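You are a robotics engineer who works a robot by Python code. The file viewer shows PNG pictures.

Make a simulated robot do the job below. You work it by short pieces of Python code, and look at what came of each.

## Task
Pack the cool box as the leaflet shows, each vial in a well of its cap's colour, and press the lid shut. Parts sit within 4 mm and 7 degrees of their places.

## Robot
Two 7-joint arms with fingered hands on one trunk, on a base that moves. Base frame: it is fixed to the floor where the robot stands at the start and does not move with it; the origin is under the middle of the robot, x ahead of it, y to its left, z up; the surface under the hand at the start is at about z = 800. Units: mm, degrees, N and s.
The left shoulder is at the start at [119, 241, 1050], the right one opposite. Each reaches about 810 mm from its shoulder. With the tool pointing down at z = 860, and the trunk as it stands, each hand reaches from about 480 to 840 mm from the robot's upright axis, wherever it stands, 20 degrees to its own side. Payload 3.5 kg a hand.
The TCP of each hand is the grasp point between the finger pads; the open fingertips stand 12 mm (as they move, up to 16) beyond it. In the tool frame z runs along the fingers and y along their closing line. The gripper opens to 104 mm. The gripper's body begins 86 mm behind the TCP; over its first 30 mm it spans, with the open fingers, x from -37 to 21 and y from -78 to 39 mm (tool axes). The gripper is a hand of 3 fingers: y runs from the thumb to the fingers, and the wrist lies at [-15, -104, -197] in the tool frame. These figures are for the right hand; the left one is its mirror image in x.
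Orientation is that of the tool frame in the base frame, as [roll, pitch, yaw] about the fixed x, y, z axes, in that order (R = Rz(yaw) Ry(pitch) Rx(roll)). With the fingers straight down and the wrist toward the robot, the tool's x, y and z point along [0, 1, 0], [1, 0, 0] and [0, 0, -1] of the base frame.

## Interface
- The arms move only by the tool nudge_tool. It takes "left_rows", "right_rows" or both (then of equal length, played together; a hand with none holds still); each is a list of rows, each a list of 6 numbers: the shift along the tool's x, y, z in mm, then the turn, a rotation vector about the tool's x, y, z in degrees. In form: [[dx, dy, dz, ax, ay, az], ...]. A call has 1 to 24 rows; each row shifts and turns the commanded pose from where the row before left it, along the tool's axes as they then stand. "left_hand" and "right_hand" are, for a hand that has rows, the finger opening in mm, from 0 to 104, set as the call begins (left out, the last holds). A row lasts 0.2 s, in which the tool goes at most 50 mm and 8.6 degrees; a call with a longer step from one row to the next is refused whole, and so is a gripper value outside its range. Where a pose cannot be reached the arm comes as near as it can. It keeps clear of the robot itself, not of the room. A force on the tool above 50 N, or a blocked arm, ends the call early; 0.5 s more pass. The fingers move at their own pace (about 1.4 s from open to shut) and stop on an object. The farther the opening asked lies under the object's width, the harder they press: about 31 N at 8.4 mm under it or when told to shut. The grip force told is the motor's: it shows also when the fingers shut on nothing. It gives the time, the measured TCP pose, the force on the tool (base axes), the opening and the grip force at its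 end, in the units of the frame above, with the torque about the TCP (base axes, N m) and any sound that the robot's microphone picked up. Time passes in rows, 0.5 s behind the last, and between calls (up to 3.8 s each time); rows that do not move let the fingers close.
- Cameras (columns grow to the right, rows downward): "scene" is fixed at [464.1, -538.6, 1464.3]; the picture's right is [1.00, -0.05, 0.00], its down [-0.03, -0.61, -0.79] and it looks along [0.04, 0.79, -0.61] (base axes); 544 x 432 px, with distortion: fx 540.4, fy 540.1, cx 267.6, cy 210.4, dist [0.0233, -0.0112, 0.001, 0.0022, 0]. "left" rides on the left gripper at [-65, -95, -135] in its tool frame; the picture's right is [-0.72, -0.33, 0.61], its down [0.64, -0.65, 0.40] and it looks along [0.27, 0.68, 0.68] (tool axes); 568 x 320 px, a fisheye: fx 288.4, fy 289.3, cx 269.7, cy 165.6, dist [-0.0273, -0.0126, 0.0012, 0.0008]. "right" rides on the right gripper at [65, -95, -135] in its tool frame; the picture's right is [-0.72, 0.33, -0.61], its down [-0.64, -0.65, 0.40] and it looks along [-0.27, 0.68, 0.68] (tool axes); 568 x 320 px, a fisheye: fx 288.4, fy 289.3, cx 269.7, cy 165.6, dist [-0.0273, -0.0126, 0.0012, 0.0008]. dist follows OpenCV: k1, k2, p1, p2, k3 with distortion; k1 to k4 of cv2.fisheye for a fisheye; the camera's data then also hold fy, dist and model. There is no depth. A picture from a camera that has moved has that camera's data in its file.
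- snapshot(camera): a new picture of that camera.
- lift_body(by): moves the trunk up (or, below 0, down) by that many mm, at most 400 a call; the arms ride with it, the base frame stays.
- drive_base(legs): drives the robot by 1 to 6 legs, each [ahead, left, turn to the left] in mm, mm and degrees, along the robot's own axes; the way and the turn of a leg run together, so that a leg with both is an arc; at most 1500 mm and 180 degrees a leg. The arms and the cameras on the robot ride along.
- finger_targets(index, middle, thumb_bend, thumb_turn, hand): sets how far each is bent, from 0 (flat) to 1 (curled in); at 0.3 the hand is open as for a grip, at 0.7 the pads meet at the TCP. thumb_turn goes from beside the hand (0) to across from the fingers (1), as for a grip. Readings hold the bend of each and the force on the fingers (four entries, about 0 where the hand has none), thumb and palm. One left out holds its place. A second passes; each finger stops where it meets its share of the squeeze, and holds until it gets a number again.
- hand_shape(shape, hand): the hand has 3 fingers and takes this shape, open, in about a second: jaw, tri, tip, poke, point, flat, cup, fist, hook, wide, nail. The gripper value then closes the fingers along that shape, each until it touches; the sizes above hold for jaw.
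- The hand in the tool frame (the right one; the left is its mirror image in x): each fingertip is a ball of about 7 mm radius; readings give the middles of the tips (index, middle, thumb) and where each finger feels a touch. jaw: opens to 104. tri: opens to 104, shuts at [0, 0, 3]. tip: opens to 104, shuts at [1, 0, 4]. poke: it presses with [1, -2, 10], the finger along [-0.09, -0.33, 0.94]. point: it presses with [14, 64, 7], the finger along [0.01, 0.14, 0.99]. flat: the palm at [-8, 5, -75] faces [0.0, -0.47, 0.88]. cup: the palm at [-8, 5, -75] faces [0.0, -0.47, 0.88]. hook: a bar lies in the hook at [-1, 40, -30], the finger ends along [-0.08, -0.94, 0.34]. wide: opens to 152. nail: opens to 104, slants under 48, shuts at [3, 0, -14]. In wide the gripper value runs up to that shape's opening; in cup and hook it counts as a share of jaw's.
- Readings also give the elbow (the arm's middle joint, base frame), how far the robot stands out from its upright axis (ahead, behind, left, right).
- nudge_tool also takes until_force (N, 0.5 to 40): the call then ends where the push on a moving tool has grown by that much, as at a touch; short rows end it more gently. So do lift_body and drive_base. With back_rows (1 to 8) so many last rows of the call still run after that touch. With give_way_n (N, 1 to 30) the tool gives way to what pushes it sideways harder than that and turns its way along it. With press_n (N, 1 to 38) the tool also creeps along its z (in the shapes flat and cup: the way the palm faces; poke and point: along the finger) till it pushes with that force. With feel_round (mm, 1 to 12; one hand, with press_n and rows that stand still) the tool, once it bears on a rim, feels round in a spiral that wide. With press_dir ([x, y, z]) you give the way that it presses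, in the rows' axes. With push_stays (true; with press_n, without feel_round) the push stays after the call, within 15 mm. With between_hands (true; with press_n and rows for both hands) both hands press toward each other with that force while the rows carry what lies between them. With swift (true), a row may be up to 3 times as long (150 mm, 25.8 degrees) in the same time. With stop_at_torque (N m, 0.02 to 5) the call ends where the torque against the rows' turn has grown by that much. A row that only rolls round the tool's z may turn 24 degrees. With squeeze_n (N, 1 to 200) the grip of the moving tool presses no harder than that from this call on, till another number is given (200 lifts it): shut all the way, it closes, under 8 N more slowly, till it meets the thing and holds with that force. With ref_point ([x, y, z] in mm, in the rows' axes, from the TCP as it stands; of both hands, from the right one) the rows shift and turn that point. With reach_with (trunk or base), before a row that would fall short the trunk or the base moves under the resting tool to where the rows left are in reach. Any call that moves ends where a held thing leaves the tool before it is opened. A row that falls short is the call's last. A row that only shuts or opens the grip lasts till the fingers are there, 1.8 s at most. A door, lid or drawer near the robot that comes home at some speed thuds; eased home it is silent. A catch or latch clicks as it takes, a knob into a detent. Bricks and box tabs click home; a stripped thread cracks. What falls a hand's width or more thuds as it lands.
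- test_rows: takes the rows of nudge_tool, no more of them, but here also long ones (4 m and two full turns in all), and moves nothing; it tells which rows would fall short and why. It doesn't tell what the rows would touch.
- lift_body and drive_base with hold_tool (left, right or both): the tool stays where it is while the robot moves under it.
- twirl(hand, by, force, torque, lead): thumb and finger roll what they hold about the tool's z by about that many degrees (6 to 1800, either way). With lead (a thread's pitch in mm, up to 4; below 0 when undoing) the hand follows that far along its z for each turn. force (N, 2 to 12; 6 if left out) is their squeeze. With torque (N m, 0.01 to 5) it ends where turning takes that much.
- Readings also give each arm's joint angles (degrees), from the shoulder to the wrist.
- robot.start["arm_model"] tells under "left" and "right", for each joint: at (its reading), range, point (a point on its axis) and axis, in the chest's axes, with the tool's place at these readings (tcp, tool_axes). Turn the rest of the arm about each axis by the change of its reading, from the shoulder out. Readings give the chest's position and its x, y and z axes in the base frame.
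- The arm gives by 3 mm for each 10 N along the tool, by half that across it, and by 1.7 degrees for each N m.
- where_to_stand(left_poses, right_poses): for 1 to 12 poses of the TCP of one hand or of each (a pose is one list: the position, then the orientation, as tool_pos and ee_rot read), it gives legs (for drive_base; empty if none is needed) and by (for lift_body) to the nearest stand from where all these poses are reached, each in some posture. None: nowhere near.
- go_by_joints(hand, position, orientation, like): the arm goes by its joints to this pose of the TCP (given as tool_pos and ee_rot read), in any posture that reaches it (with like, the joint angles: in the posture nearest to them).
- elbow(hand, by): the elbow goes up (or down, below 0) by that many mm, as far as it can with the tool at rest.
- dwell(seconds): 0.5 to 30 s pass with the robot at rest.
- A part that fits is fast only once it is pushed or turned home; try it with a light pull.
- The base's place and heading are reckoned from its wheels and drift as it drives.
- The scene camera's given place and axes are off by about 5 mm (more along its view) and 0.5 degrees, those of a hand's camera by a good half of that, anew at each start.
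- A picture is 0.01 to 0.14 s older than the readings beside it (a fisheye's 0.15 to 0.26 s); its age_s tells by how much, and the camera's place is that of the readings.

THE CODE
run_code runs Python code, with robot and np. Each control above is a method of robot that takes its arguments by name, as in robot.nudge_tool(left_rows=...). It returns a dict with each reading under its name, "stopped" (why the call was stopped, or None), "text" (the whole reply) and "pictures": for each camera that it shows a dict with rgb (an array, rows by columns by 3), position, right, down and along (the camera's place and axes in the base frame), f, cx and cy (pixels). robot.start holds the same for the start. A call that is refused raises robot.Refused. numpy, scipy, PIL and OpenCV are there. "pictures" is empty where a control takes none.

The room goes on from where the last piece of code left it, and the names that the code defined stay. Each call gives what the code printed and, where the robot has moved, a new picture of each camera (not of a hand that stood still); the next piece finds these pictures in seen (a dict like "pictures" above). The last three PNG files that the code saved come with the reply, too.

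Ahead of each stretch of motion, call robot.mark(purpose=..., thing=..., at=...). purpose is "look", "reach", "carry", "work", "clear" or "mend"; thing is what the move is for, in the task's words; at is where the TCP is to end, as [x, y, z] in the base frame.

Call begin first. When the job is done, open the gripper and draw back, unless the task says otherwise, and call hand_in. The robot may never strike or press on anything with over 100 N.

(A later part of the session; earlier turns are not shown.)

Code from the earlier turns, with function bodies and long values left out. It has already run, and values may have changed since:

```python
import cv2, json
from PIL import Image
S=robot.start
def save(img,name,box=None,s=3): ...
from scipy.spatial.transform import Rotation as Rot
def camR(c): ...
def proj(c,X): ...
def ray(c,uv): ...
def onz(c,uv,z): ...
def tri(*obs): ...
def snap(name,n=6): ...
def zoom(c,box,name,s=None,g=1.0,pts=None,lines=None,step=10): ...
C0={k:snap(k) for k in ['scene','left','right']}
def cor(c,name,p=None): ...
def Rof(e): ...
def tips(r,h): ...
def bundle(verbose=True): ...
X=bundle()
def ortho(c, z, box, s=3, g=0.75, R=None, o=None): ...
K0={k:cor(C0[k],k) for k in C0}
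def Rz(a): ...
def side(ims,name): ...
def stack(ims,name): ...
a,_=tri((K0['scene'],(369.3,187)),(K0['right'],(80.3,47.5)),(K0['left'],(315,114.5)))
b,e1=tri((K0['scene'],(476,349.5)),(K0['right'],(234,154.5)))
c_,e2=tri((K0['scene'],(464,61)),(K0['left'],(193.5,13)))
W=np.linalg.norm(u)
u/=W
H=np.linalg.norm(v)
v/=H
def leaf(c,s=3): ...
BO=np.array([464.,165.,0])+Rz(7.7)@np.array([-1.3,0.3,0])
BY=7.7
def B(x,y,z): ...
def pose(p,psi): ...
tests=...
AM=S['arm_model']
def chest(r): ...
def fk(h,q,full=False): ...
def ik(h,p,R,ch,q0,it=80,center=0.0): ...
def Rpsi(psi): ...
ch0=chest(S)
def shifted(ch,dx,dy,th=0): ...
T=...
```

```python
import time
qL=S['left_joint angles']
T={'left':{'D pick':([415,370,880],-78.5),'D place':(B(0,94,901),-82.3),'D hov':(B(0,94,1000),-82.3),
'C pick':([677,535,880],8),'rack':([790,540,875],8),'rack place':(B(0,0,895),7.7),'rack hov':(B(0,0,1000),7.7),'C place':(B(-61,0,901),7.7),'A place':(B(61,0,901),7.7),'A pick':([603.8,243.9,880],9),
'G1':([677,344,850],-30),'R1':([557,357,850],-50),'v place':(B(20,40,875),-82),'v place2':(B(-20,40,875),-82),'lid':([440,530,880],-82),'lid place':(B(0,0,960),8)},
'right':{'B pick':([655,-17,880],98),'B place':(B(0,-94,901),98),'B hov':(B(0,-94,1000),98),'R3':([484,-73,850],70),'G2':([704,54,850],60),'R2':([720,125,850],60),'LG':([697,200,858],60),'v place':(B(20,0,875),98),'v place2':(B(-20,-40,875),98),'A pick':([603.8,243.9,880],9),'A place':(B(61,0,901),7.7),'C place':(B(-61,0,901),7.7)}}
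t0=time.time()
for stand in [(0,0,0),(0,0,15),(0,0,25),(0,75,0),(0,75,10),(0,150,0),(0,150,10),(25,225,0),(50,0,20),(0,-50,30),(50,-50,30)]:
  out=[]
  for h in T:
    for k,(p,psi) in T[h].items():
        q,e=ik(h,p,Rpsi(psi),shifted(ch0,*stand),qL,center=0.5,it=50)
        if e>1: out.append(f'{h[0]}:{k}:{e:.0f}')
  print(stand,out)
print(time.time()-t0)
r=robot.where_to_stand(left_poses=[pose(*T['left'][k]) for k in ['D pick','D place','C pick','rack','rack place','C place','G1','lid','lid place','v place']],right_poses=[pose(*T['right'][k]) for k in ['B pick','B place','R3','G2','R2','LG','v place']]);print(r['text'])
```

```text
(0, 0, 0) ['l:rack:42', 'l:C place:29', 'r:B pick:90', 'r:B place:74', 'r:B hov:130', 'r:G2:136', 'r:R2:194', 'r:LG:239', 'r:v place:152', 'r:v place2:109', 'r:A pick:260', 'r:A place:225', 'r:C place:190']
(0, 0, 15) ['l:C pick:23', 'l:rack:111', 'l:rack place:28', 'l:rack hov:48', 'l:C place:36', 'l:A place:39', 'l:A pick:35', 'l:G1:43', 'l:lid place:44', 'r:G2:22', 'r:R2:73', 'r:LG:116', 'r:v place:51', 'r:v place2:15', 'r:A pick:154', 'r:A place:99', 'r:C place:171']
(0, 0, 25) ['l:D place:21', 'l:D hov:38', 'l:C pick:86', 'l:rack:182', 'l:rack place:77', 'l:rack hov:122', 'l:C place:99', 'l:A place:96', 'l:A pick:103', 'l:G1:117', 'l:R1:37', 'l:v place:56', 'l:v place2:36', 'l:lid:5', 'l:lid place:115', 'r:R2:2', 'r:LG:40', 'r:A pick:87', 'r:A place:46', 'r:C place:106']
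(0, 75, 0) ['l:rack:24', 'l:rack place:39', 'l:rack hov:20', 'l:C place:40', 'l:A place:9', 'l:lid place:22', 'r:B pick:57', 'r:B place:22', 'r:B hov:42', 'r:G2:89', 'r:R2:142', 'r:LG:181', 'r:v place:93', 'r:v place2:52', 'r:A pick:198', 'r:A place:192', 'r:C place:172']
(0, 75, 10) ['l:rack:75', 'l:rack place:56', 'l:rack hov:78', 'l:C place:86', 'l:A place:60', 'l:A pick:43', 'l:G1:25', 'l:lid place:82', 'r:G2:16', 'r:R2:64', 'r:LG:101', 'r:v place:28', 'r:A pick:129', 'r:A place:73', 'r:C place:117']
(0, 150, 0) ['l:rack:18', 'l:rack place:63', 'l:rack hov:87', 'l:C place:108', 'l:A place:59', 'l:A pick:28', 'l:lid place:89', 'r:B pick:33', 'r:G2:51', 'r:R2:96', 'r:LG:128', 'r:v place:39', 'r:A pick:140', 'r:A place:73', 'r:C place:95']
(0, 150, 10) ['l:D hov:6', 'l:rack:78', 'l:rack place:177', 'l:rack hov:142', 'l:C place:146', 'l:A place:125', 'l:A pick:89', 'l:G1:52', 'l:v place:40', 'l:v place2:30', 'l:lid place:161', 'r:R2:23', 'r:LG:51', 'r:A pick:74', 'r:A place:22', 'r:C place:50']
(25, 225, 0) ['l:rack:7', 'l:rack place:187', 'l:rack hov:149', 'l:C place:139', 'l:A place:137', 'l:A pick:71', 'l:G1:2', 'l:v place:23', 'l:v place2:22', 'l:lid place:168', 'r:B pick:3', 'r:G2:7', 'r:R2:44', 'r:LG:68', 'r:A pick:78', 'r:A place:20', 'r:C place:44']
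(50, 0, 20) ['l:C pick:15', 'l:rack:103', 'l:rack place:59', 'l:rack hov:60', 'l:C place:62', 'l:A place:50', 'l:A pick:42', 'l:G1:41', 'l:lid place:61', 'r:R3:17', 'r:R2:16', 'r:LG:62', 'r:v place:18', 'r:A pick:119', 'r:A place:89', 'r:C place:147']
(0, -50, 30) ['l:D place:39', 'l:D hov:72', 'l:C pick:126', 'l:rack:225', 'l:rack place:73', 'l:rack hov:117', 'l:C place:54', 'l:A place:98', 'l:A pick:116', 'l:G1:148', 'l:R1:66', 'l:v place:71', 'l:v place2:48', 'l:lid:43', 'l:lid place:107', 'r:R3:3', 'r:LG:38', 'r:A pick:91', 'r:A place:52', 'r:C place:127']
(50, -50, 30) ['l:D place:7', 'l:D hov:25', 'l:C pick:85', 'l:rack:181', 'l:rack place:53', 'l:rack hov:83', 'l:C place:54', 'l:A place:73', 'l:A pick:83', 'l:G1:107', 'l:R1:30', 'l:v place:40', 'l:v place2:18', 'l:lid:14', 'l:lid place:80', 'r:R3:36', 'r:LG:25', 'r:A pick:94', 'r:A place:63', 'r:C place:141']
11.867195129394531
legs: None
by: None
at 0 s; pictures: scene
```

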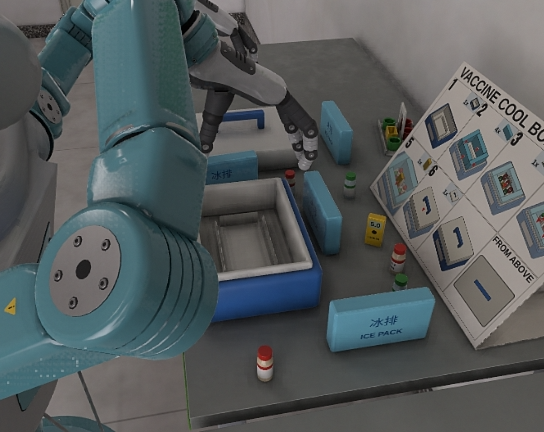

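```python
qR=[132.2,11.5,-63.7,97.3,81.5,-110,81.4]
seeds=[qL,qR,[100,40,-80,90,100,-70,0]]
def best(h,p,R,ch,seeds=seeds):
    b=None
    for s in seeds:
        q,e=ik(h,p,R,ch,s,center=0.5,it=50)
        if b is None or e<b[1]-0.5: b=(q,e)
        if e<1: break
    return b
for stand in [(0,0,0),(0,75,0),(0,150,0),(25,225,0),(50,100,0)]:
  print(stand)
  for h in T:
    for k,(p,psi) in T[h].items():
        q,e=best(h,p,Rpsi(psi),shifted(ch0,*stand),seeds[::-1])
        print('  ',h,k,np.round(q).astype(int),round(e))
```

```text
(0, 0, 0)
   left D pick [ 86  92 -65 112 124 -75 -62] 0
   left D place [ 89  73 -60 116 115 -76 -41] 0
   left D hov [105  68 -60 109 122 -88 -34] 0
   left C pick [ 97  58 -66  55  75 -64   3] 0
   left rack [-64 145  40  22 143 -39 -16] 42
   left rack place [121  48 -95 140  65 -92 100] 0
   left rack hov [136  47 -88 132  84 -95  91] 0
   left C place [129  41 -96 142  78 -95 107] 29
   left A place [117  47 -92 127  63 -89  88] 0
   left A pick [105  52 -84 110  57 -81  68] 0
   left G1 [ 91  52 -64  72  86 -64 -15] 0
   left R1 [ 83  72 -61  95 102 -65 -32] 0
   left v place [ 88  63 -63 114 107 -72 -35] 0
   left v place2 [ 87  68 -63 123 107 -69 -30] 0
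   left lid [  89   84  -65   69  123 -100  -91] 0
   left lid place [132  47 -91 136  78 -94  95] 0
   right B pick [103  -2 -62  25  98 -88 -72] 0
   right B place [100  14 -73  93  97 -71 -21] 0
   right B hov [111  11 -68  86 106 -79 -20] 0
   right R3 [ 92  44 -73 118  82 -64   2] 0
   right G2 [101 -10 -66  23  85 -63 -33] 0
   right R2 [102 -21 -69   9  88 -56 -36] 34
   right LG [105 -21 -90  23  99 -46 -19] 42
   right v place [ 99  -4 -76  74  94 -67 -24] 0
   right v place2 [ 98   6 -76  92  91 -67 -15] 0
   right A pick [112 -21 -95  50  63 -69  75] 60
   right A place [117 -15 -92  76  64 -84  86] 0
   right C place [128 -15 -94 101  74 -88 110] 0
(0, 75, 0)
   left D pick [ 84  86 -62 122 118 -69 -46] 0
   left D place [ 92  63 -63 120 108 -72 -26] 0
   left D hov [107  58 -61 114 117 -83 -21] 0
   left C pick [ 97  59 -70  72  69 -65  21] 0
   left rack [-64 145  58  31 115 -42   1] 24
   left rack place [ 126   30 -100  133   68  -92  111] 0
   left rack hov [139  31 -91 126  86 -94 101] 0
   left C place [ 133   24 -100  142   76  -93  125] 1
   left A place [121  32 -97 122  65 -89  98] 0
   left A pick [109  40 -89 108  57 -84  78] 0
   left G1 [ 92  47 -68  79  79 -63  -1] 0
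   left R1 [ 86  66 -65 104  94 -62 -17] 0
   left v place [ 91  52 -67 115 100 -69 -22] 0
   left v place2 [ 91  55 -68 125  98 -67 -15] 0
   left lid [ 85  87 -62  89 125 -89 -78] 0
   left lid place [135  31 -94 129  80 -93 106] 0
   right B pick [101  12 -64  38 103 -90 -72] 0
   right B place [ 98  27 -70 102 101 -73 -25] 0
   right B hov [109  24 -66  95 110 -81 -22] 0
   right R3 [ 88  56 -69 119  91 -63 -10] 0
   right G2 [ 97   7 -66  44  84 -66 -29] 0
   right R2 [101 -10 -66  22  85 -62 -35] 10
   right LG [105 -21 -67   6  87 -59 -36] 22
   right v place [ 97  10 -74  88  94 -70 -23] 0
   right v place2 [ 96  20 -74 103  94 -69 -17] 0
   right A pick [109 -18 -87  56  57 -78  68] 0
   right A place [119   0 -94  95  65 -84  90] 0
   right C place [129  -2 -95 118  73 -88 114] 0
(0, 150, 0)
   left D pick [ 87  75 -62 129 108 -67 -28] 0
   left D place [ 96  50 -68 121 100 -69 -13] 0
   left D hov [109  46 -63 114 111 -79 -10] 0
   left C pick [ 98  56 -73  82  64 -69  35] 0
   left rack [106  20 -65  11  67 -57  -2] 1
   left rack place [ 128   14 -100  123   72  -91  117] 0
   left rack hov [140  16 -92 116  87 -93 106] 0
   left C place [134   8 -99 130  79 -92 129] 0
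   left A place [124  17 -98 112  68 -89 104] 0
   left A pick [113  27 -93 103  59 -85  86] 0
   left G1 [ 94  40 -71  82  73 -63  11] 0
   left R1 [ 89  58 -69 108  85 -62  -2] 0
   left v place [ 94  40 -71 113  93 -67 -11] 0
   left v place2 [ 95  41 -73 123  90 -66  -3] 0
   left lid [ 84  86 -61 103 124 -81 -66] 0
   left lid place [136  15 -95 119  82 -92 111] 0
   right B pick [101  20 -65  39 106 -94 -77] 0
   right B place [ 96  39 -68 107 106 -76 -32] 0
   right B hov [108  36 -64 100 115 -84 -28] 0
   right R3 [ 84  67 -64 117 100 -64 -25] 0
   right G2 [ 95  18 -64  52  87 -69 -32] 0
   right R2 [ 99   2 -64  32  85 -66 -36] 0
   right LG [100  -5 -68  34  84 -64 -27] 0
   right v place [ 95  23 -72  98  97 -71 -26] 0
   right v place2 [ 94  33 -71 111  99 -71 -23] 0
   right A pick [109  -1 -89  77  58 -79  73] 0
   right A place [119  14 -94 109  64 -84  90] 0
   right C place [129  12 -96 132  72 -88 114] 0
(25, 225, 0)
   left D pick [ 92  64 -67 137  97 -64  -7] 0
   left D place [100  38 -73 123  91 -67   3] 0
   left D hov [111  35 -66 116 105 -75   3] 0
   left C pick [101  54 -78  95  60 -74  51] 0
   left rack [101  32 -73  53  60 -66  29] 0
   left rack place [130  -2 -99 113  77 -91 122] 0
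   left rack hov [142   1 -91 106  90 -93 111] 0
   left C place [136  -7 -97 119  84 -92 133] 0
   left A place [126   2 -99 104  72 -90 110] 0
   left A pick [116  15 -97  99  62 -87  95] 0
   left G1 [ 96  34 -75  89  66 -65  26] 0
   left R1 [ 92  50 -73 116  75 -63  15] 0
   left v place [ 97  28 -75 113  85 -66   3] 0
   left v place2 [ 98  28 -77 122  82 -65  12] 0
   left lid [ 84  86 -61 120 120 -72 -51] 0
   left lid place [138   0 -94 109  86 -92 116] 0
   right B pick [100  33 -68  50 111 -95 -79] 0
   right B place [ 94  54 -65 114 112 -77 -38] 0
   right B hov [107  50 -62 108 122 -86 -33] 0
   right R3 [ 80  81 -62 116 110 -64 -40] 0
   right G2 [ 93  31 -64  65  91 -70 -33] 0
   right R2 [ 95  20 -65  57  87 -68 -30] 0
   right LG [ 96  15 -69  62  83 -66 -18] 0
   right v place [ 93  38 -70 111 102 -72 -28] 0
   right v place2 [ 92  48 -68 121 104 -71 -28] 0
   right A pick [111  14 -91  98  59 -81  78] 0
   right A place [119  29 -93 124  64 -85  90] 0
   right C place [132  24 -96 142  77 -88 111] 18
(50, 100, 0)
   left D pick [ 87  92 -65 135 118 -64 -40] 0
   left D place [ 93  65 -64 133 105 -68 -15] 0
   left D hov [107  59 -58 125 117 -79 -11] 0
   left C pick [ 96  68 -71  91  67 -67  32] 0
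   left rack [100  43 -68  48  67 -63  12] 0
   left rack place [ 132   21 -100  139   74  -93  125] 0
   left rack hov [143  25 -89 131  92 -95 112] 0
   left C place [139  12 -98 142  86 -92 136] 11
   left A place [127  26 -99 129  70 -91 110] 0
   left A pick [114  40 -93 119  59 -88  90] 0
   left G1 [ 92  54 -71  96  75 -62  12] 0
   left R1 [ 86  72 -67 118  90 -59  -7] 0
   left v place [ 93  53 -69 127  95 -66 -10] 0
   left v place2 [ 93  55 -70 136  93 -65  -2] 0
   left lid [ 88  97 -69 104 129 -83 -76] 0
   left lid place [140  24 -93 135  86 -93 117] 0
   right B pick [ 97  27 -67  67 107 -85 -59] 0
   right B place [ 97  34 -70 116 101 -71 -18] 0
   right B hov [109  31 -64 109 112 -79 -15] 0
   right R3 [ 86  67 -68 131  92 -61  -9] 0
   right G2 [ 94  21 -70  71  83 -65 -14] 0
   right R2 [ 97   7 -71  57  81 -64 -15] 0
   right LG [ 99  -2 -74  53  79 -62  -8] 0
   right v place [ 97  17 -75 105  92 -68 -13] 0
   right v place2 [ 96  26 -75 118  92 -67  -8] 0
   right A pick [112  -9 -91  78  60 -82  81] 0
   right A place [123   3 -95 109  68 -86 100] 0
   right C place [134  -2 -94 129  78 -89 125] 0
at 0 s; pictures: none, as the robot has not moved
```

```python
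print('rack corner',tri((K0['scene'],(384.8,154.5)),(K0['right'],(70.5,9))))
print('rack corner2',tri((K0['left'],(250,117.5)),(K0['right'],(99,-1))))
print('packC top',[onz(K0['scene'],p,885) for p in [(321.5,101),(333,100),(353,129.5),(340,130.5)]])
print('packD top',[onz(K0['left'],p,885) for p in [(362,192.5),(346.5,209),(436,298.5),(454.5,277.5)]], onz(K0['scene'],(253,149.7),885),onz(K0['scene'],(257,156.5),885))
print('table',tri((K0['scene'],(330,352)),(K0['right'],(183,229))),tri((K0['scene'],(379.7,246.3)),(K0['right'],(128,106))))
print('base',[onz(K0['left'],p,z) for p in [(524,310),(533,270),(565,228)] for z in (100,300)])
print('edge',[onz(K0['left'],p,802) for p in [(450,319),(548,200)]],[onz(K0['right'],p,802) for p in [(0,256),(90,318)]])
def wts(L=[],R=[]):
    kw={}
    if L: kw['left_poses']=[pose(*T['left'][k]) for k in L]
    if R: kw['right_poses']=[pose(*T['right'][k]) for k in R]
    print(L,R,robot.where_to_stand(**kw)['text'].replace('\n',' '))
wts(['rack','rack place'])
wts(['rack','rack place','rack hov','C place','C pick'])
wts(['rack','C pick','D pick','D place','lid','lid place','G1','R1','v place'])
wts([],['B pick','B place','R3','G2','R2','LG','v place'])
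wts(['rack','C pick','D pick','D place','lid','G1','R1','v place'],['B pick','B place','R3','G2','R2','LG','v place'])
```

```text
rack corner (array([789. , 498.7, 800.6]), [array([ 0.1, -0.2]), array([-0.1,  0.1])])
rack corner2 (array([882.2, 491.3, 796.1]), [array([-1. , -0.6]), array([-0.4,  0.9])])
packC top [array([653., 605., 885.]), array([680.4, 608.5, 885. ]), array([701.8, 468. , 885. ]), array([673.5, 465.4, 885. ])]
packD top [array([491.3, 374.4, 885. ]), array([487.1, 400.4, 885. ]), array([341.6, 369.8, 885. ]), array([347.6, 343.8, 885. ])] [485.9 398.4 885. ] [492.9 372.4 885. ]
table (array([583.2, -39.7, 801.3]), [array([ 0.5, -0.3]), array([-0.2,  0.4])]) (array([707.1, 187.4, 800.6]), [array([-0.3,  0.2]), array([ 0.1, -0.3])])
base [array([110.9, 190.8, 100. ]), array([151.2, 219.1, 300. ]), array([206.7,  89.4, 100. ]), array([229.2, 136.4, 300. ]), array([ 218.1, -109.3,  100. ]), array([238.5, -25.5, 300. ])]
edge [array([310.4, 374.8, 802. ]), array([336.6, 181.5, 802. ])] [array([337.3, 180.5, 802. ]), array([361. ,  14.2, 802. ])]
['rack', 'rack place'] [] legs: [[75.0, 225.0, 0.0], [0.0, 0.0, -15.0]] by: 0.0
['rack', 'rack place', 'rack hov', 'C place', 'C pick'] [] legs: [[75.0, 225.0, 0.0], [0.0, 0.0, -15.0]] by: 0.0
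['rack', 'C pick', 'D pick', 'D place', 'lid', 'lid place', 'G1', 'R1', 'v place'] [] legs: [[75.0, 75.0, 0.0]] by: 0.0
[] ['B pick', 'B place', 'R3', 'G2', 'R2', 'LG', 'v place'] legs: [[75.0, 150.0, 0.0], [0.0, 0.0, 15.0]] by: 0.0
['rack', 'C pick', 'D pick', 'D place', 'lid', 'G1', 'R1', 'v place'] ['B pick', 'B place', 'R3', 'G2', 'R2', 'LG', 'v place'] legs: [[225.0, 150.0, 0.0]] by: 200.0
at 0 s; pictures: scene
```

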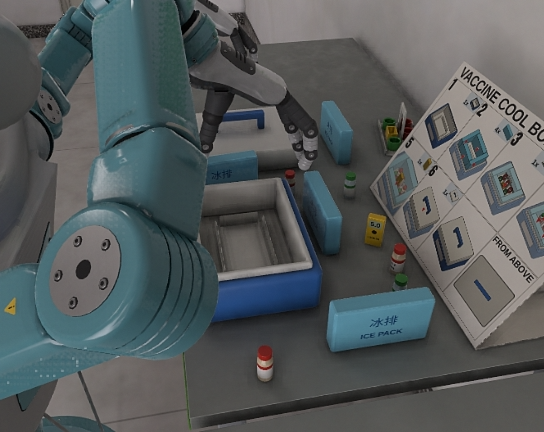

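```python
zoom(K0['scene'],(365,92,425,162),'a.png',g=0.7,step=5)
for nm,p,z in [('corner nl',(384.8,154.5),801),('corner fl',(377.8,123),801),('G near',(394,139.3),835),('G far',(388.3,120.5),835),('Y',(391,129),835),('R far',(406.5,121),835),('R mid',(409,130),835),('h far',(402.2,101.5),880),('h near',(405,112),880),('h far',(402.2,101.5),870),('h near',(405,112),870)]:
    print(nm,onz(K0['scene'],p,z))
print('lid',tri((K0['left'],(291,186.5)),(K0['right'],(14,36))), [onz(K0['left'],p,848) for p in [(291,186),(258,217),(212,265),(234,319),(400,319)]])
print([onz(K0['scene'],p,z) for p,z in [((262,109.5),880),((275,105),848),((260,128),848)]])
```

```text
corner nl [788.4 497.3 801. ]
corner fl [804.5 644.1 801. ]
G near [806.6 506.2 835. ]
G far [814.2 593.6 835. ]
Y [811.  552.8 835. ]
R far [856.6 588.5 835. ]
R mid [851.2 545.7 835. ]
h far [842.4 600.9 880. ]
h near [835.6 549.  880. ]
h far [849.  620.6 870. ]
h near [842.  567.8 870. ]
lid (array([596.5, 461.3, 850.4]), [array([-0.6, -0.4]), array([-0.3,  0.6])]) [array([597.7, 461.1, 848. ]), array([592. , 535.3, 848. ]), array([572.3, 659.4, 848. ]), array([461.6, 645.3, 848. ]), array([347. , 419.2, 848. ])]
[array([513. , 580.5, 880. ]), array([548.8, 664.1, 848. ]), array([506.9, 552.3, 848. ])]
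at 0 s; pictures: a.png
```

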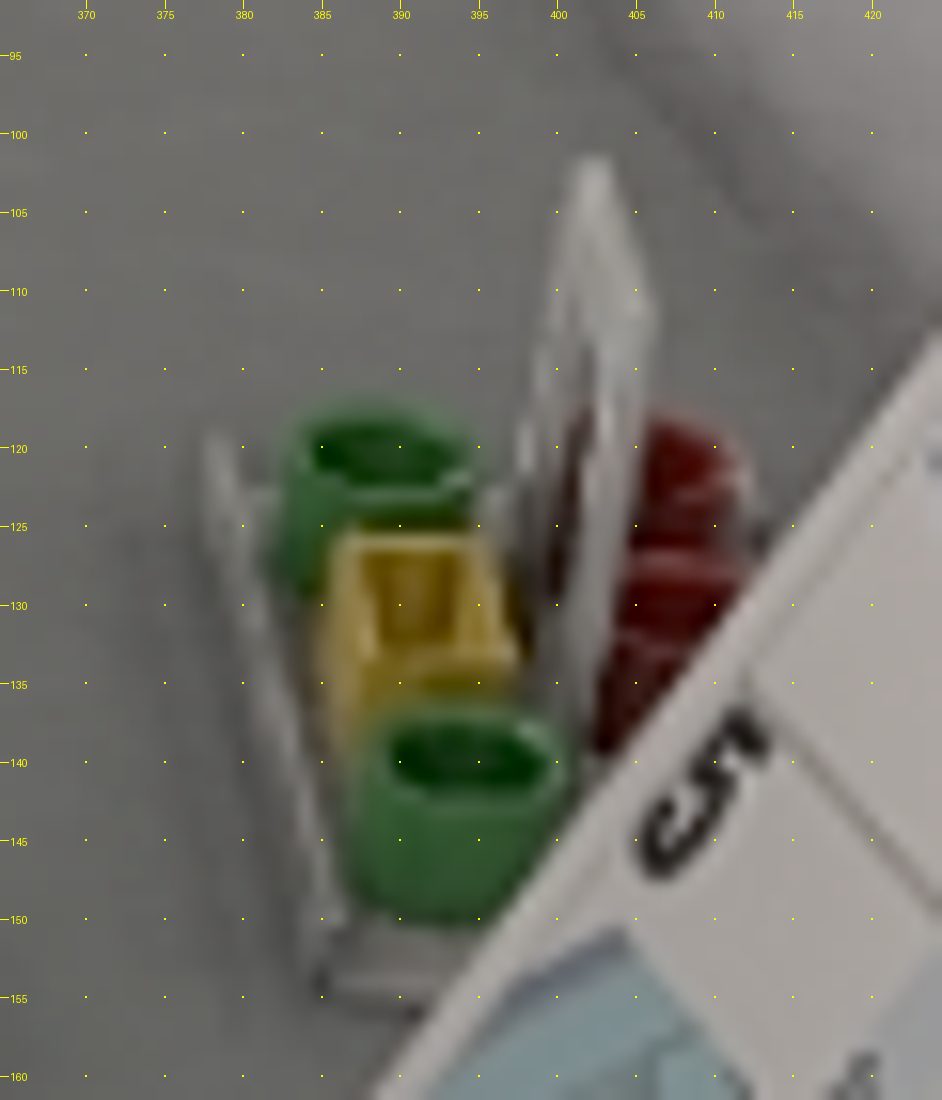

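```python
qg=[100,40,-80,90,85,-70,20]
T['left']['rack']=([838,568,875],-5.5)
for stand in [(55,235,0),(55,250,-5),(50,270,-5),(55,235,-10),(50,280,0),(50,280,-10),(45,320,-10),(55,235,-15)]:
  print(stand)
  for h,ks in [('left',['rack','C place','rack place','A place','D pick','lid','lid place']),('right',['B pick','R2','G2','LG','v place','v place2','A pick','A place'])]:
    for k in ks:
        p,psi=T[h][k]
        q,e=ik(h,p,Rpsi(psi),shifted(ch0,*stand),qg,center=0.5,it=50)
        print('  ',h,k,np.round(q).astype(int),round(e))
```

```text
(55, 235, 0)
   left rack [102  26 -65  32  69 -62  -2] 0
   left C place [139 -12 -95 119  87 -92 137] 0
   left rack place [133  -6 -98 115  80 -92 127] 0
   left A place [128   0 -99 107  75 -90 116] 0
   left D pick [ 92  64 -67 142  96 -64  -2] 5
   left lid [ 85  91 -63 127 121 -69 -50] 0
   left lid place [141  -3 -93 111  89 -92 121] 0
   right B pick [ 98  41 -68  64 113 -92 -74] 0
   right R2 [ 93  28 -66  70  87 -68 -23] 0
   right G2 [ 91  38 -65  76  91 -69 -28] 0
   right LG [ 95  21 -70  75  82 -66 -10] 0
   right v place [ 93  42 -70 119 101 -71 -24] 0
   right v place2 [ 91  53 -67 128 104 -70 -25] 0
   right A pick [113  17 -92 106  59 -82  83] 0
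   right A place [121  31 -94 131  65 -86  95] 0
(55, 250, -5)
   left rack [ 99  39 -67  48  69 -64   7] 0
   left C place [139 -10 -96 120  89 -92 141] 0
   left rack place [ 134   -3 -100  116   82  -92  131] 0
   left A place [ 130    3 -100  110   77  -91  119] 0
   left D pick [ 90  68 -65 142  99 -65  -1] 19
   left lid [ 89 100 -69 131 123 -66 -50] 0
   left lid place [142  -1 -94 113  91 -93 124] 0
   right B pick [100  32 -69  53 112 -95 -79] 0
   right R2 [ 94  19 -66  61  87 -69 -29] 0
   right G2 [ 92  30 -65  68  91 -71 -33] 0
   right LG [ 96  14 -70  67  84 -66 -16] 0
   right v place [ 93  36 -70 114 102 -72 -28] 0
   right v place2 [ 92  47 -68 123 105 -72 -29] 0
   right A pick [112  12 -91 102  59 -81  79] 0
   right A place [120  27 -93 128  65 -84  90] 0
(50, 270, -5)
   left rack [100  36 -67  48  68 -64   9] 0
   left C place [138 -13 -96 115  89 -93 138] 0
   left rack place [ 133   -6 -100  111   81  -92  129] 0
   left A place [ 129   -1 -100  105   76  -91  118] 0
   left D pick [ 93  63 -67 142  94 -65   4] 15
   left lid [ 87  96 -66 133 120 -65 -45] 0
   left lid place [141  -4 -94 108  90 -94 122] 0
   right B pick [101  31 -70  47 112 -97 -83] 0
   right R2 [ 94  20 -65  59  88 -70 -32] 0
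   right G2 [ 93  30 -64  65  92 -72 -37] 0
   right LG [ 95  16 -69  67  85 -67 -19] 0
   right v place [ 93  39 -69 113 104 -73 -32] 0
   right v place2 [ 91  50 -67 122 107 -73 -33] 0
   right A pick [111  16 -90 103  59 -80  77] 0
   right A place [118  31 -92 129  64 -84  87] 0
(55, 235, -10)
   left rack [ 97  50 -66  55  71 -64   8] 0
   left C place [141  -4 -98 128  92 -92 146] 0
   left rack place [ 135    4 -102  125   83  -93  136] 0
   left A place [ 131   11 -102  118   77  -93  124] 0
   left D pick [ 85  81 -61 142 108 -63 -11] 31
   left lid [ 97 111 -77 131 126 -69 -57] 0
   left lid place [143   7 -96 121  93 -94 128] 0
   right B pick [102  19 -68  42 109 -96 -82] 0
   right R2 [ 96   6 -67  49  87 -68 -34] 0
   right G2 [ 94  18 -65  58  90 -71 -36] 0
   right LG [ 98   1 -71  55  85 -65 -21] 0
   right v place [ 95  25 -72 107 101 -73 -29] 0
   right v place2 [ 93  36 -71 118 104 -72 -29] 0
   right A pick [111   2 -90  93  59 -79  76] 0
   right A place [119  17 -92 120  65 -83  89] 0
(50, 280, 0)
   left rack [102  23 -67  34  67 -62   4] 0
   left C place [137 -19 -95 108  87 -93 133] 0
   left rack place [131 -13 -98 104  80 -92 124] 0
   left A place [127  -9 -98  97  75 -91 113] 0
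   left D pick [ 95  53 -71 142  88 -65  10] 0
   left lid [ 85  83 -61 131 115 -67 -38] 0
   left lid place [140 -11 -93 100  88 -93 118] 0
   right B pick [100  43 -70  56 114 -96 -81] 0
   right R2 [ 92  32 -65  69  90 -69 -29] 0
   right G2 [ 90  41 -63  72  94 -71 -35] 0
   right LG [ 94  27 -68  76  85 -67 -15] 0
   right v place [ 91  49 -67 119 105 -72 -31] 0
   right v place2 [ 88  61 -65 127 110 -72 -34] 0
   right A pick [111  25 -91 111  59 -82  79] 0
   right A place [118  41 -91 135  64 -86  88] 0
(50, 280, -10)
   left rack [ 98  47 -68  58  68 -64  15] 0
   left C place [139 -10 -98 117  91 -93 142] 0
   left rack place [ 134   -3 -101  114   83  -93  133] 0
   left A place [ 130    3 -102  108   78  -92  121] 0
   left D pick [ 91  68 -65 142  98 -66   3] 28
   left lid [ 93 105 -72 136 122 -63 -47] 0
   left lid place [142  -1 -96 111  92 -94 126] 0
   right B pick [ 104   17  -67   28  107 -102  -92] 0
   right R2 [ 96  10 -64  47  89 -71 -39] 0
   right G2 [ 94  20 -63  54  92 -73 -42] 0
   right LG [ 97   7 -69  57  86 -67 -25] 0
   right v place [ 94  32 -70 108 105 -75 -35] 0
   right v place2 [ 92  43 -69 117 108 -75 -37] 0
   right A pick [110  10 -89  98  59 -78  73] 0
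   right A place [117  26 -91 124  64 -82  83] 0
(45, 320, -10)
   left rack [ 99  43 -69  58  65 -65  20] 0
   left C place [137 -16 -98 107  90 -94 137] 0
   left rack place [ 132   -9 -100  104   83  -93  129] 0
   left A place [ 128   -3 -101   98   78  -93  118] 0
   left D pick [ 95  58 -70 142  89 -67  15] 19
   left lid [ 88  98 -67 139 116 -60 -36] 0
   left lid place [140  -7 -96 101  91 -95 123] 0
   right B pick [ 104   17  -62   21  100 -105  -99] 8
   right R2 [ 96  12 -62  43  90 -73 -45] 0
   right G2 [ 95  21 -61  47  93 -76 -50] 0
   right LG [ 96  11 -67  56  88 -69 -30] 0
   right v place [ 93  38 -69 107 108 -77 -41] 0
   right v place2 [ 91  49 -67 115 111 -77 -44] 0
   right A pick [109  17 -88 102  59 -78  69] 0
   right A place [114  34 -89 126  63 -81  77] 0
(55, 235, -15)
   left rack [ 95  61 -66  62  73 -63  10] 0
   left C place [142   0 -99 132  94 -92 150] 0
   left rack place [ 137    9 -103  129   85  -94  140] 0
   left A place [ 132   17 -104  124   78  -94  127] 0
   left D pick [ 83  92 -60 142 115 -61 -19] 42
   left lid [103 121 -82 132 126 -72 -60] 0
   left lid place [144  12 -97 126  94 -95 132] 0
   right B pick [ 106   -1  -63   11  101 -101  -96] 1
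   right R2 [100  -8 -65  30  89 -69 -44] 0
   right G2 [ 96   6 -65  46  90 -71 -42] 0
   right LG [100 -10 -71  40  88 -65 -30] 0
   right v place [ 96  18 -73 101 102 -74 -33] 0
   right v place2 [ 94  28 -72 112 104 -73 -32] 0
   right A pick [110  -5 -89  86  59 -77  71] 0
   right A place [118  11 -92 115  64 -81  85] 0
at 0 s; pictures: none, as the robot has not moved
```

```python
from scipy.spatial.transform import Slerp
ST={'r':S}; LOG=[]
def upd(r):
    if 'left_tool_pos' in r: ST['r']=r
    LOG.append(r); return r
def cur(h):
    r=ST['r']; return np.array(r[h+'_tool_pos'],float),Rof(r[h+'_ee_rot'])
def psi_of(R): return np.degrees(np.arctan2(R[1,1],R[0,1]))
def show(r,h):
    p,R=cur(h)
    print(f"t={r['clock']} stop={r['stopped']} {h} p={p} psi={psi_of(R):.1f} rot={r[h+'_ee_rot']} F={r[h+'_wrist_force']} T={r[h+'_ft_torque']} w={r[h+'_grip_width']} gf={r[h+'_finger_force']}")
    print('   tips',r[h+'_fingertips'],'ff',r[h+'_finger forces'],'q',r[h+'_joint angles'],'elbow',r[h+'_elbow'],'chest',r['chest position'],'base',r['robot x, y, heading'])
    known=('left_','right_','clock','trunk','robot x','stands','chest')
    for l in r['text'].split('\n'):
        if l and not l.startswith(known): print('   >>',l)
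def rounded(pts,rad):
    pts=[np.array(p,float) for p in pts]; out=[pts[0]]; idx=[0]
    if np.isscalar(rad): rad=[rad]*len(pts)
    for i in range(1,len(pts)-1):
        a,b,c=pts[i-1:i+2];la=np.linalg.norm(a-b);lc=np.linalg.norm(c-b)
        ra=min(rad[i],la*(0.999 if i==1 else 0.5));rc=min(rad[i],lc*(0.999 if i==len(pts)-2 else 0.5))
        A=b+(a-b)/max(la,1e-6)*ra;C=b+(c-b)/max(lc,1e-6)*rc
        for j,t in enumerate(np.linspace(0,1,21)):
            out.append((1-t)**2*A+2*t*(1-t)*b+t*t*C)
            if j==10: idx.append(len(out)-1)
    out.append(pts[-1]);idx.append(len(out)-1)
    return np.array(out),idx
def plan(h,wps,R1=None,rad=40,v=42,w=7.5,turn=None,start=None,acc=14,vend=5):
    """wps: positions; the turn to R1 runs between waypoint indexes turn=(i,j)"""
    p0,R0=start if start is not None else cur(h)
    if R1 is None: R1=R0
    P_,idx=rounded([p0]+list(wps),rad)
    s=np.r_[0,np.cumsum(np.linalg.norm(np.diff(P_,axis=0),axis=1))]
    L=max(s[-1],1e-3);ss=np.linspace(0,L,600)
    Q=np.stack([np.interp(ss,s,P_[:,i]) for i in range(3)],1)
    i,j=turn if turn else (0,len(idx)-1)
    u=np.clip((ss-s[idx[i]])/max(s[idx[j]]-s[idx[i]],1e-3),0,1); u=0.6*u+0.4*(3*u*u-2*u**3)
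    rv=Rot.from_matrix(R0.T@R1).as_rotvec();ang=np.degrees(np.linalg.norm(rv))
    ds=ss[1]-ss[0]
    vm=np.minimum(v,w/np.maximum(np.gradient(u,ss)*ang,1e-6))
    vm[0]=min(vm[0],6);vm[-1]=min(vm[-1],vend)
    for k in range(1,600): vm[k]=min(vm[k],np.sqrt(vm[k-1]**2+2*acc*ds))
    for k in range(598,-1,-1): vm[k]=min(vm[k],np.sqrt(vm[k+1]**2+2*acc*0.6*ds))
    t=np.r_[0,np.cumsum(ds/(0.5*(vm[1:]+vm[:-1])))]
    n=int(np.ceil(t[-1]));tt=np.linspace(0,t[-1],n+1)
    poses=[(np.array([np.interp(x,t,Q[:,i]) for i in range(3)]),R0@Rot.from_rotvec(rv*np.interp(x,t,u)).as_matrix()) for x in tt]
    return poses
def torows(poses):
    return [[*map(float,Ra.T@(pb-pa)),*map(float,np.degrees(Rot.from_matrix(Ra.T@Rb).as_rotvec()))] for (pa,Ra),(pb,Rb) in zip(poses[:-1],poses[1:])]
def test(h,poses):
    rows=torows(poses)
    if len(rows)>24: rows=torows(poses[::2]+([poses[-1]] if len(poses)%2==0 else []))
    print(len(poses)-1,'rows:',robot.test_rows(**{h+'_rows':rows})['text'])
def run(h,poses,hand=None,**kw):
    rows=torows(poses) if not isinstance(poses[0],list) else poses
    assert len(rows)<=24,len(rows)
    a={h+'_rows':rows}
    if hand is not None: a[h+'_hand']=hand
    r=upd(robot.nudge_tool(**a,**kw)); show(r,h); return r
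def mark(p,t,at): robot.mark(purpose=p,thing=t,at=[round(float(x),1) for x in at])
PD=np.array([416.9,372.1,885.]);psiD=-78.05
qt,e=ik('left',PD+[0,0,70],Rpsi(psiD),ch0,qg,center=0.5);print(qt,e)
for t in np.linspace(0,1,7):
    q=np.array(qL)*(1-t)+qt*t;p,R,pts,_=fk('left',q,True);print(ch0[1]@p+ch0[0],ch0[1]@pts[3]+ch0[0],np.round((ch0[1]@R)[:,2],2).tolist())
test('left',plan('left',[PD+[0,0,70],PD+[0,0,20]],Rpsi(psiD),turn=(0,1)))
```

```text
[ 94.1  88.5 -57.9 107.8 126.7 -87.6 -53.1] 2.8566378963808476e-13
[ 424.   405.2 1047.5] [ 141.2  542.2 1067.4] [-0.0, 0.0, -1.0]
[ 419.1  400.2 1026.8] [ 143.5  542.1 1065.4] [-0.08, 0.05, -1.0]
[ 415.3  395.3 1008.7] [ 145.8  542.  1063.6] [-0.12, 0.09, -0.99]
[413.1 390.2 992.8] [ 148.1  541.9 1061.9] [-0.12, 0.1, -0.99]
[412.6 384.6 978.6] [ 150.3  541.7 1060.4] [-0.1, 0.1, -0.99]
[413.8 378.6 966.1] [ 152.4  541.5 1059.2] [-0.06, 0.06, -1.0]
[416.9 372.1 955. ] [ 154.3  541.4 1058.2] [-0.0, -0.0, -1.0]
14 rows: every row is in reach
left fingertips at the last pose, as now bent (base frame): [[423.0, 314.0, 902.0], [440.0, 317.0, 901.0], [405.0, 430.0, 903.0]]
at 0 s; pictures: scene
```

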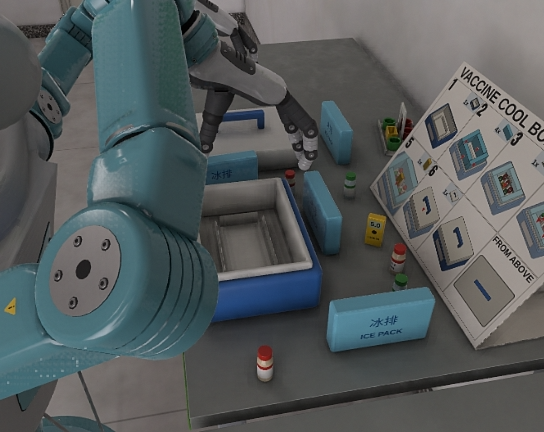

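```python
mark('reach','ice pack',PD+[0,0,-1])
r=upd(robot.go_by_joints(hand='left',position=list(map(float,PD+[0,0,70])),orientation=pose(PD,psiD)[3:],like=list(map(float,qt))))
show(r,'left')
```

```text
t=2.6 stop=None left p=[414.4 376.5 956.5] psi=-77.1 rot=[179.3, 0.0, 12.9] F=[0.3, 0.2, -0.4] T=[0.01, 0.01, 0.02] w=103.8 gf=0.0
   tips [[-5.9, 57.9, 2.9], [10.9, 58.5, 3.2], [0.5, -59.7, 1.7]] ff [0.0, 0.0, 0.0, 0.1, 0.1, 0.0] q [46.1, 88.8, -9.9, 107.7, 126.6, -87.7, -53.2] elbow [149.4, 541.8, 1057.4] chest [98.5, 0.7, 1058.6] base [-0.1, -0.7, 0.0]
at 3 s; pictures: scene, left
```

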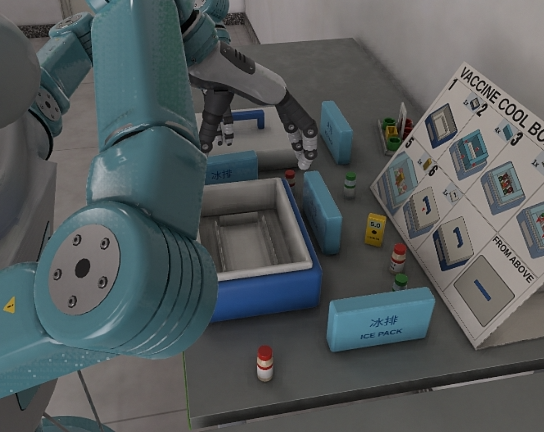

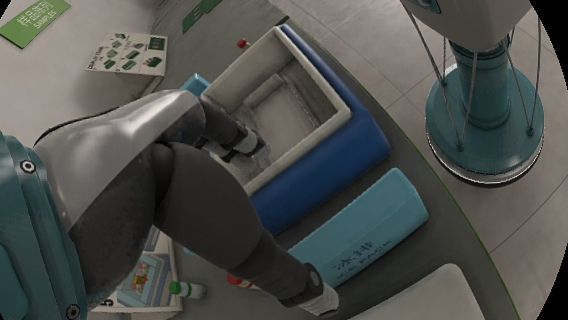

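```python
def look(name,n=3):
    ims=[]
    for i in range(n):
        r=upd(robot.snapshot(camera=name)); c=r['pictures'][name]; ims.append(c['rgb'].astype(float))
    c=dict(c); c['rgb']=np.clip(np.mean(ims,0),0,255).astype(np.uint8); return c
L1=look('left'); show(ST['r'],'left'); print(L1['position'])
def rect(c,yaw,hx,hy,z):
    p=[np.array([c[0],c[1],z])+Rz(yaw)@np.array([a*hx,b*hy,0]) for a,b in [(1,1),(1,-1),(-1,-1),(-1,1)]]
    return [(p[i],p[(i+1)%4]) for i in range(4)]
def boxlines(): return rect(BO,BY,76.5,109.5,888)+rect(BO,BY,87.5,120.7,888)+rect(BO,BY,43.6,76,847)
zoom(cor(L1,'left'),(190,10,450,320),'a.png',g=0.7,lines=boxlines()+rect(PD,11.95,73.5,13.3,885),pts=[X[k] for k in ['R1','G1','R3']])
```

```text
t=2.6 stop=None left p=[414.4 376.5 956.5] psi=-77.1 rot=[179.3, 0.0, 12.9] F=[0.3, 0.2, -0.4] T=[0.01, 0.01, 0.02] w=103.8 gf=0.0
   tips [[-5.9, 57.9, 2.9], [10.9, 58.5, 3.2], [0.5, -59.7, 1.7]] ff [0.0, 0.0, 0.0, 0.1, 0.1, 0.0] q [46.1, 88.8, -9.9, 107.7, 126.6, -87.7, -53.2] elbow [149.4, 541.8, 1057.4] chest [98.5, 0.7, 1058.6] base [-0.1, -0.7, 0.0]
[ 330.1  456.5 1089.6]
at 3 s; pictures: a.png
```

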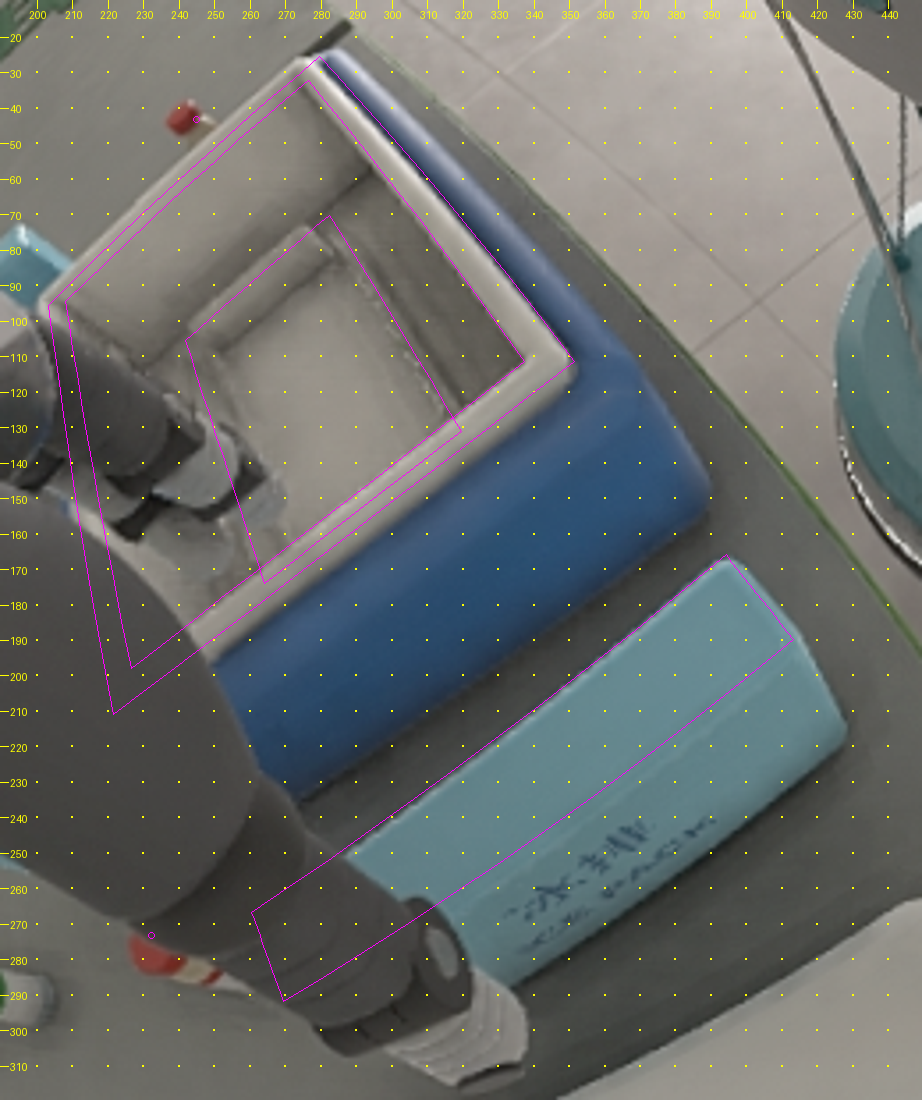

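```python
print(seen['left']['age_s'],L1['age_s'],np.abs(seen['left']['rgb'].astype(float)-L1['rgb']).mean(), seen['left']['position'],L1['position'])
r=robot.snapshot(camera='left');print(r['text'])
R1c=look('right'); print(np.abs(R1c['rgb'].astype(float)-C0['right']['rgb']).mean(),R1c['position'],C0['right']['position'],R1c['along'].tolist(),C0['right']['along'].tolist())
S1=look('scene')
zoom(cor(S1,'scene'),(195,80,275,160),'a.png',g=0.7,pts=tips(ST['r'],'left'),step=5)
zoom(cor(R1c,'right'),(0,0,240,320),'b.png',g=0.7,lines=boxlines(),pts=[X[k] for k in ['R1','G1','R3','R2','G2']]+list(tips(ST['r'],'left')))
```

```text
0.195 0.195 7.406338028169014 [ 330.1  456.5 1089.6] [ 330.1  456.5 1089.6]
taken
2.6335974178403756 [ 377.5   54.6 1261.6] [ 378.2   53.8 1261.3] [0.684, -0.2707, -0.6775] [0.6843, -0.2698, -0.6773]
at 3 s; pictures: a.png, b.png
```

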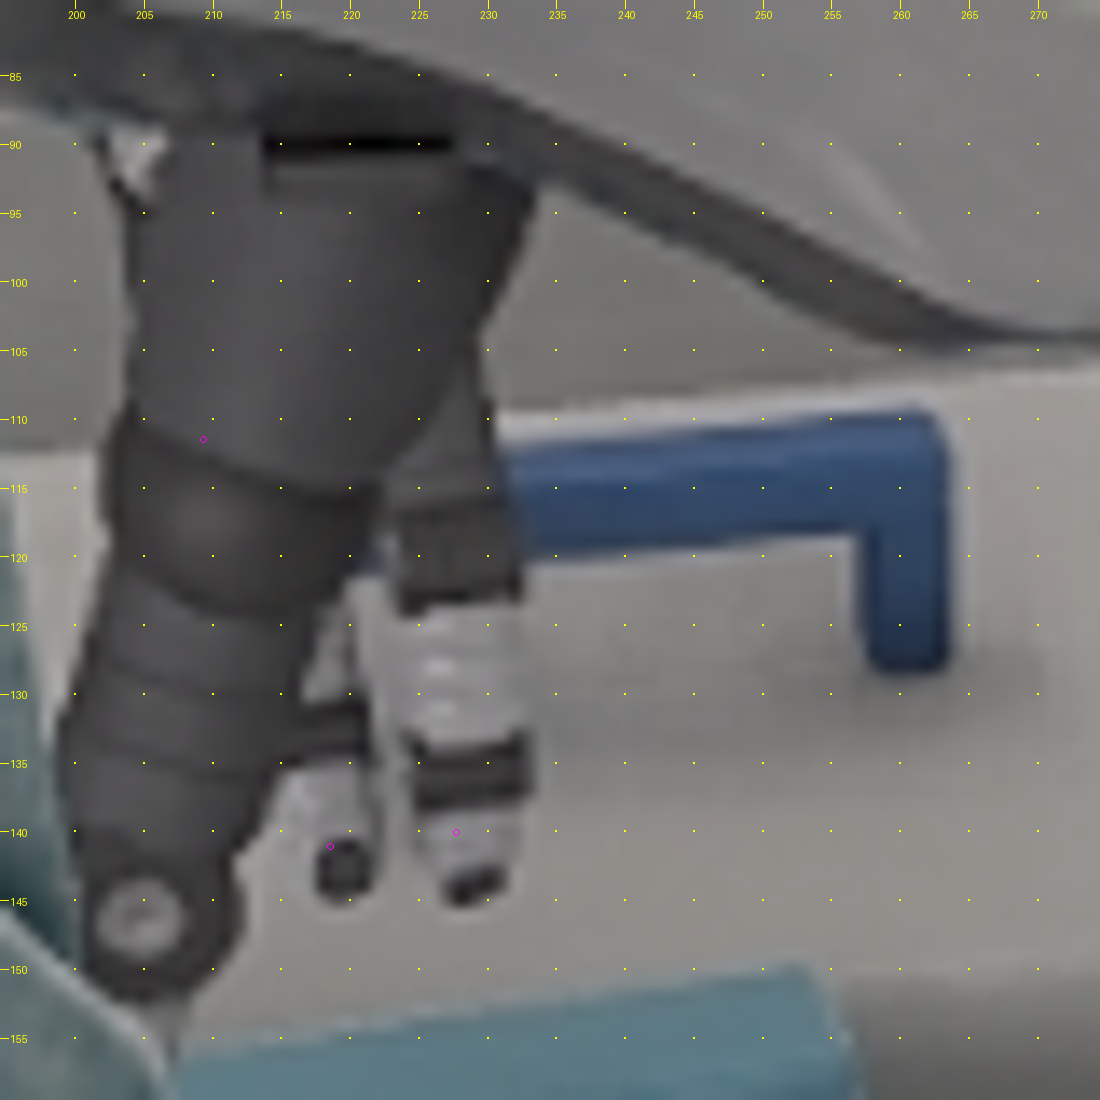

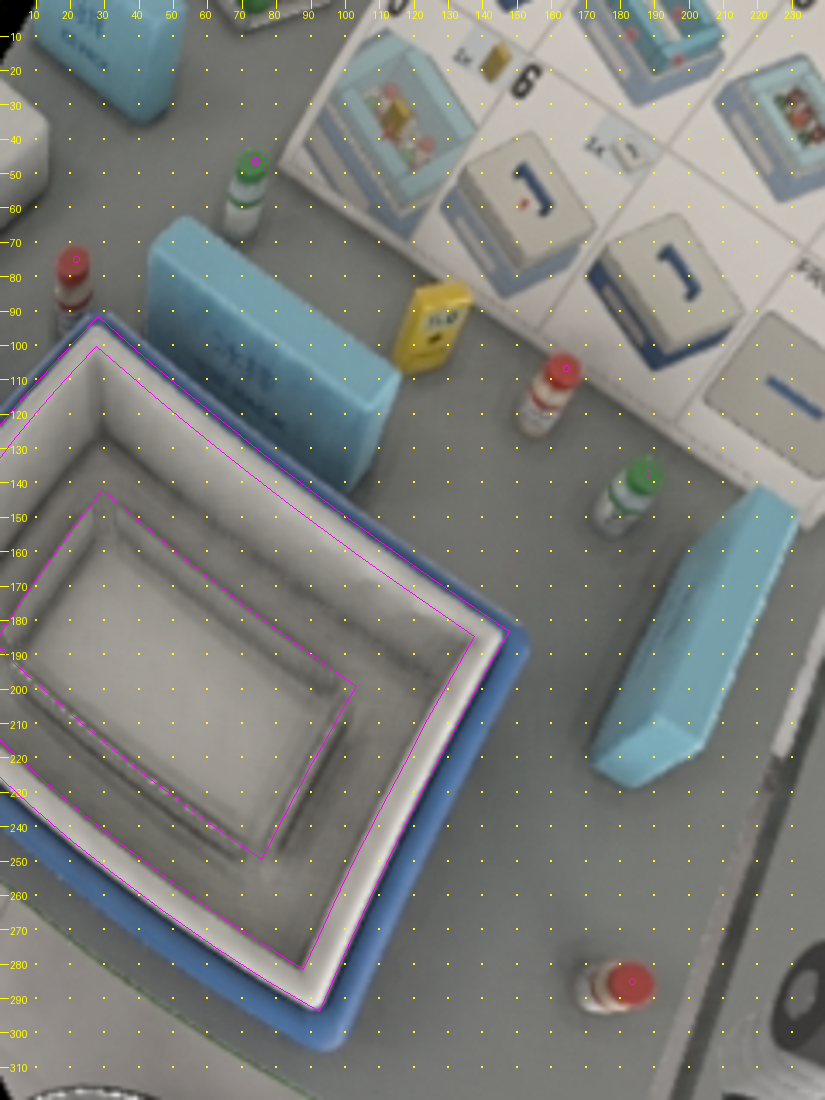

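```python
a_=cv2.cvtColor(seen['left']['rgb'],cv2.COLOR_RGB2GRAY).astype(np.float32);b_=cv2.cvtColor(L1['rgb'],cv2.COLOR_RGB2GRAY).astype(np.float32)
print(a_.mean(),b_.mean())
for box in [(220,10,350,110),(300,150,440,290),(420,60,550,200),(80,20,200,90)]:
    x0,y0,x1,y1=box;print(cv2.phaseCorrelate(a_[y0:y1,x0:x1].copy(),b_[y0:y1,x0:x1].copy()))
print(robot.snapshot(camera='left').keys())
side([zoom(cor(L1,'left'),(215,15,305,105),'t.png',s=7,g=0.7,lines=boxlines(),pts=[X['R3']]),zoom(cor(L1,'left'),(160,240,260,320),'t.png',s=7,g=0.7,pts=[X['R1'],X['G1']])],'a.png')
```

```text
78.80526 86.26755
((0.5308281668727659, -0.0032910111699635536), 0.9988094070575856)
((-0.015925712869361064, -0.014628459998235144), 0.9932792158222493)
((0.4970542732075529, 0.0015355723161860624), 0.9983853044087995)
((-0.024909933391406014, 0.013966726347298675), 1.0028910756111145)
dict_keys(['stopped', 'text', 'taken', 'pictures'])
at 3 s; pictures: t.png, a.png
```

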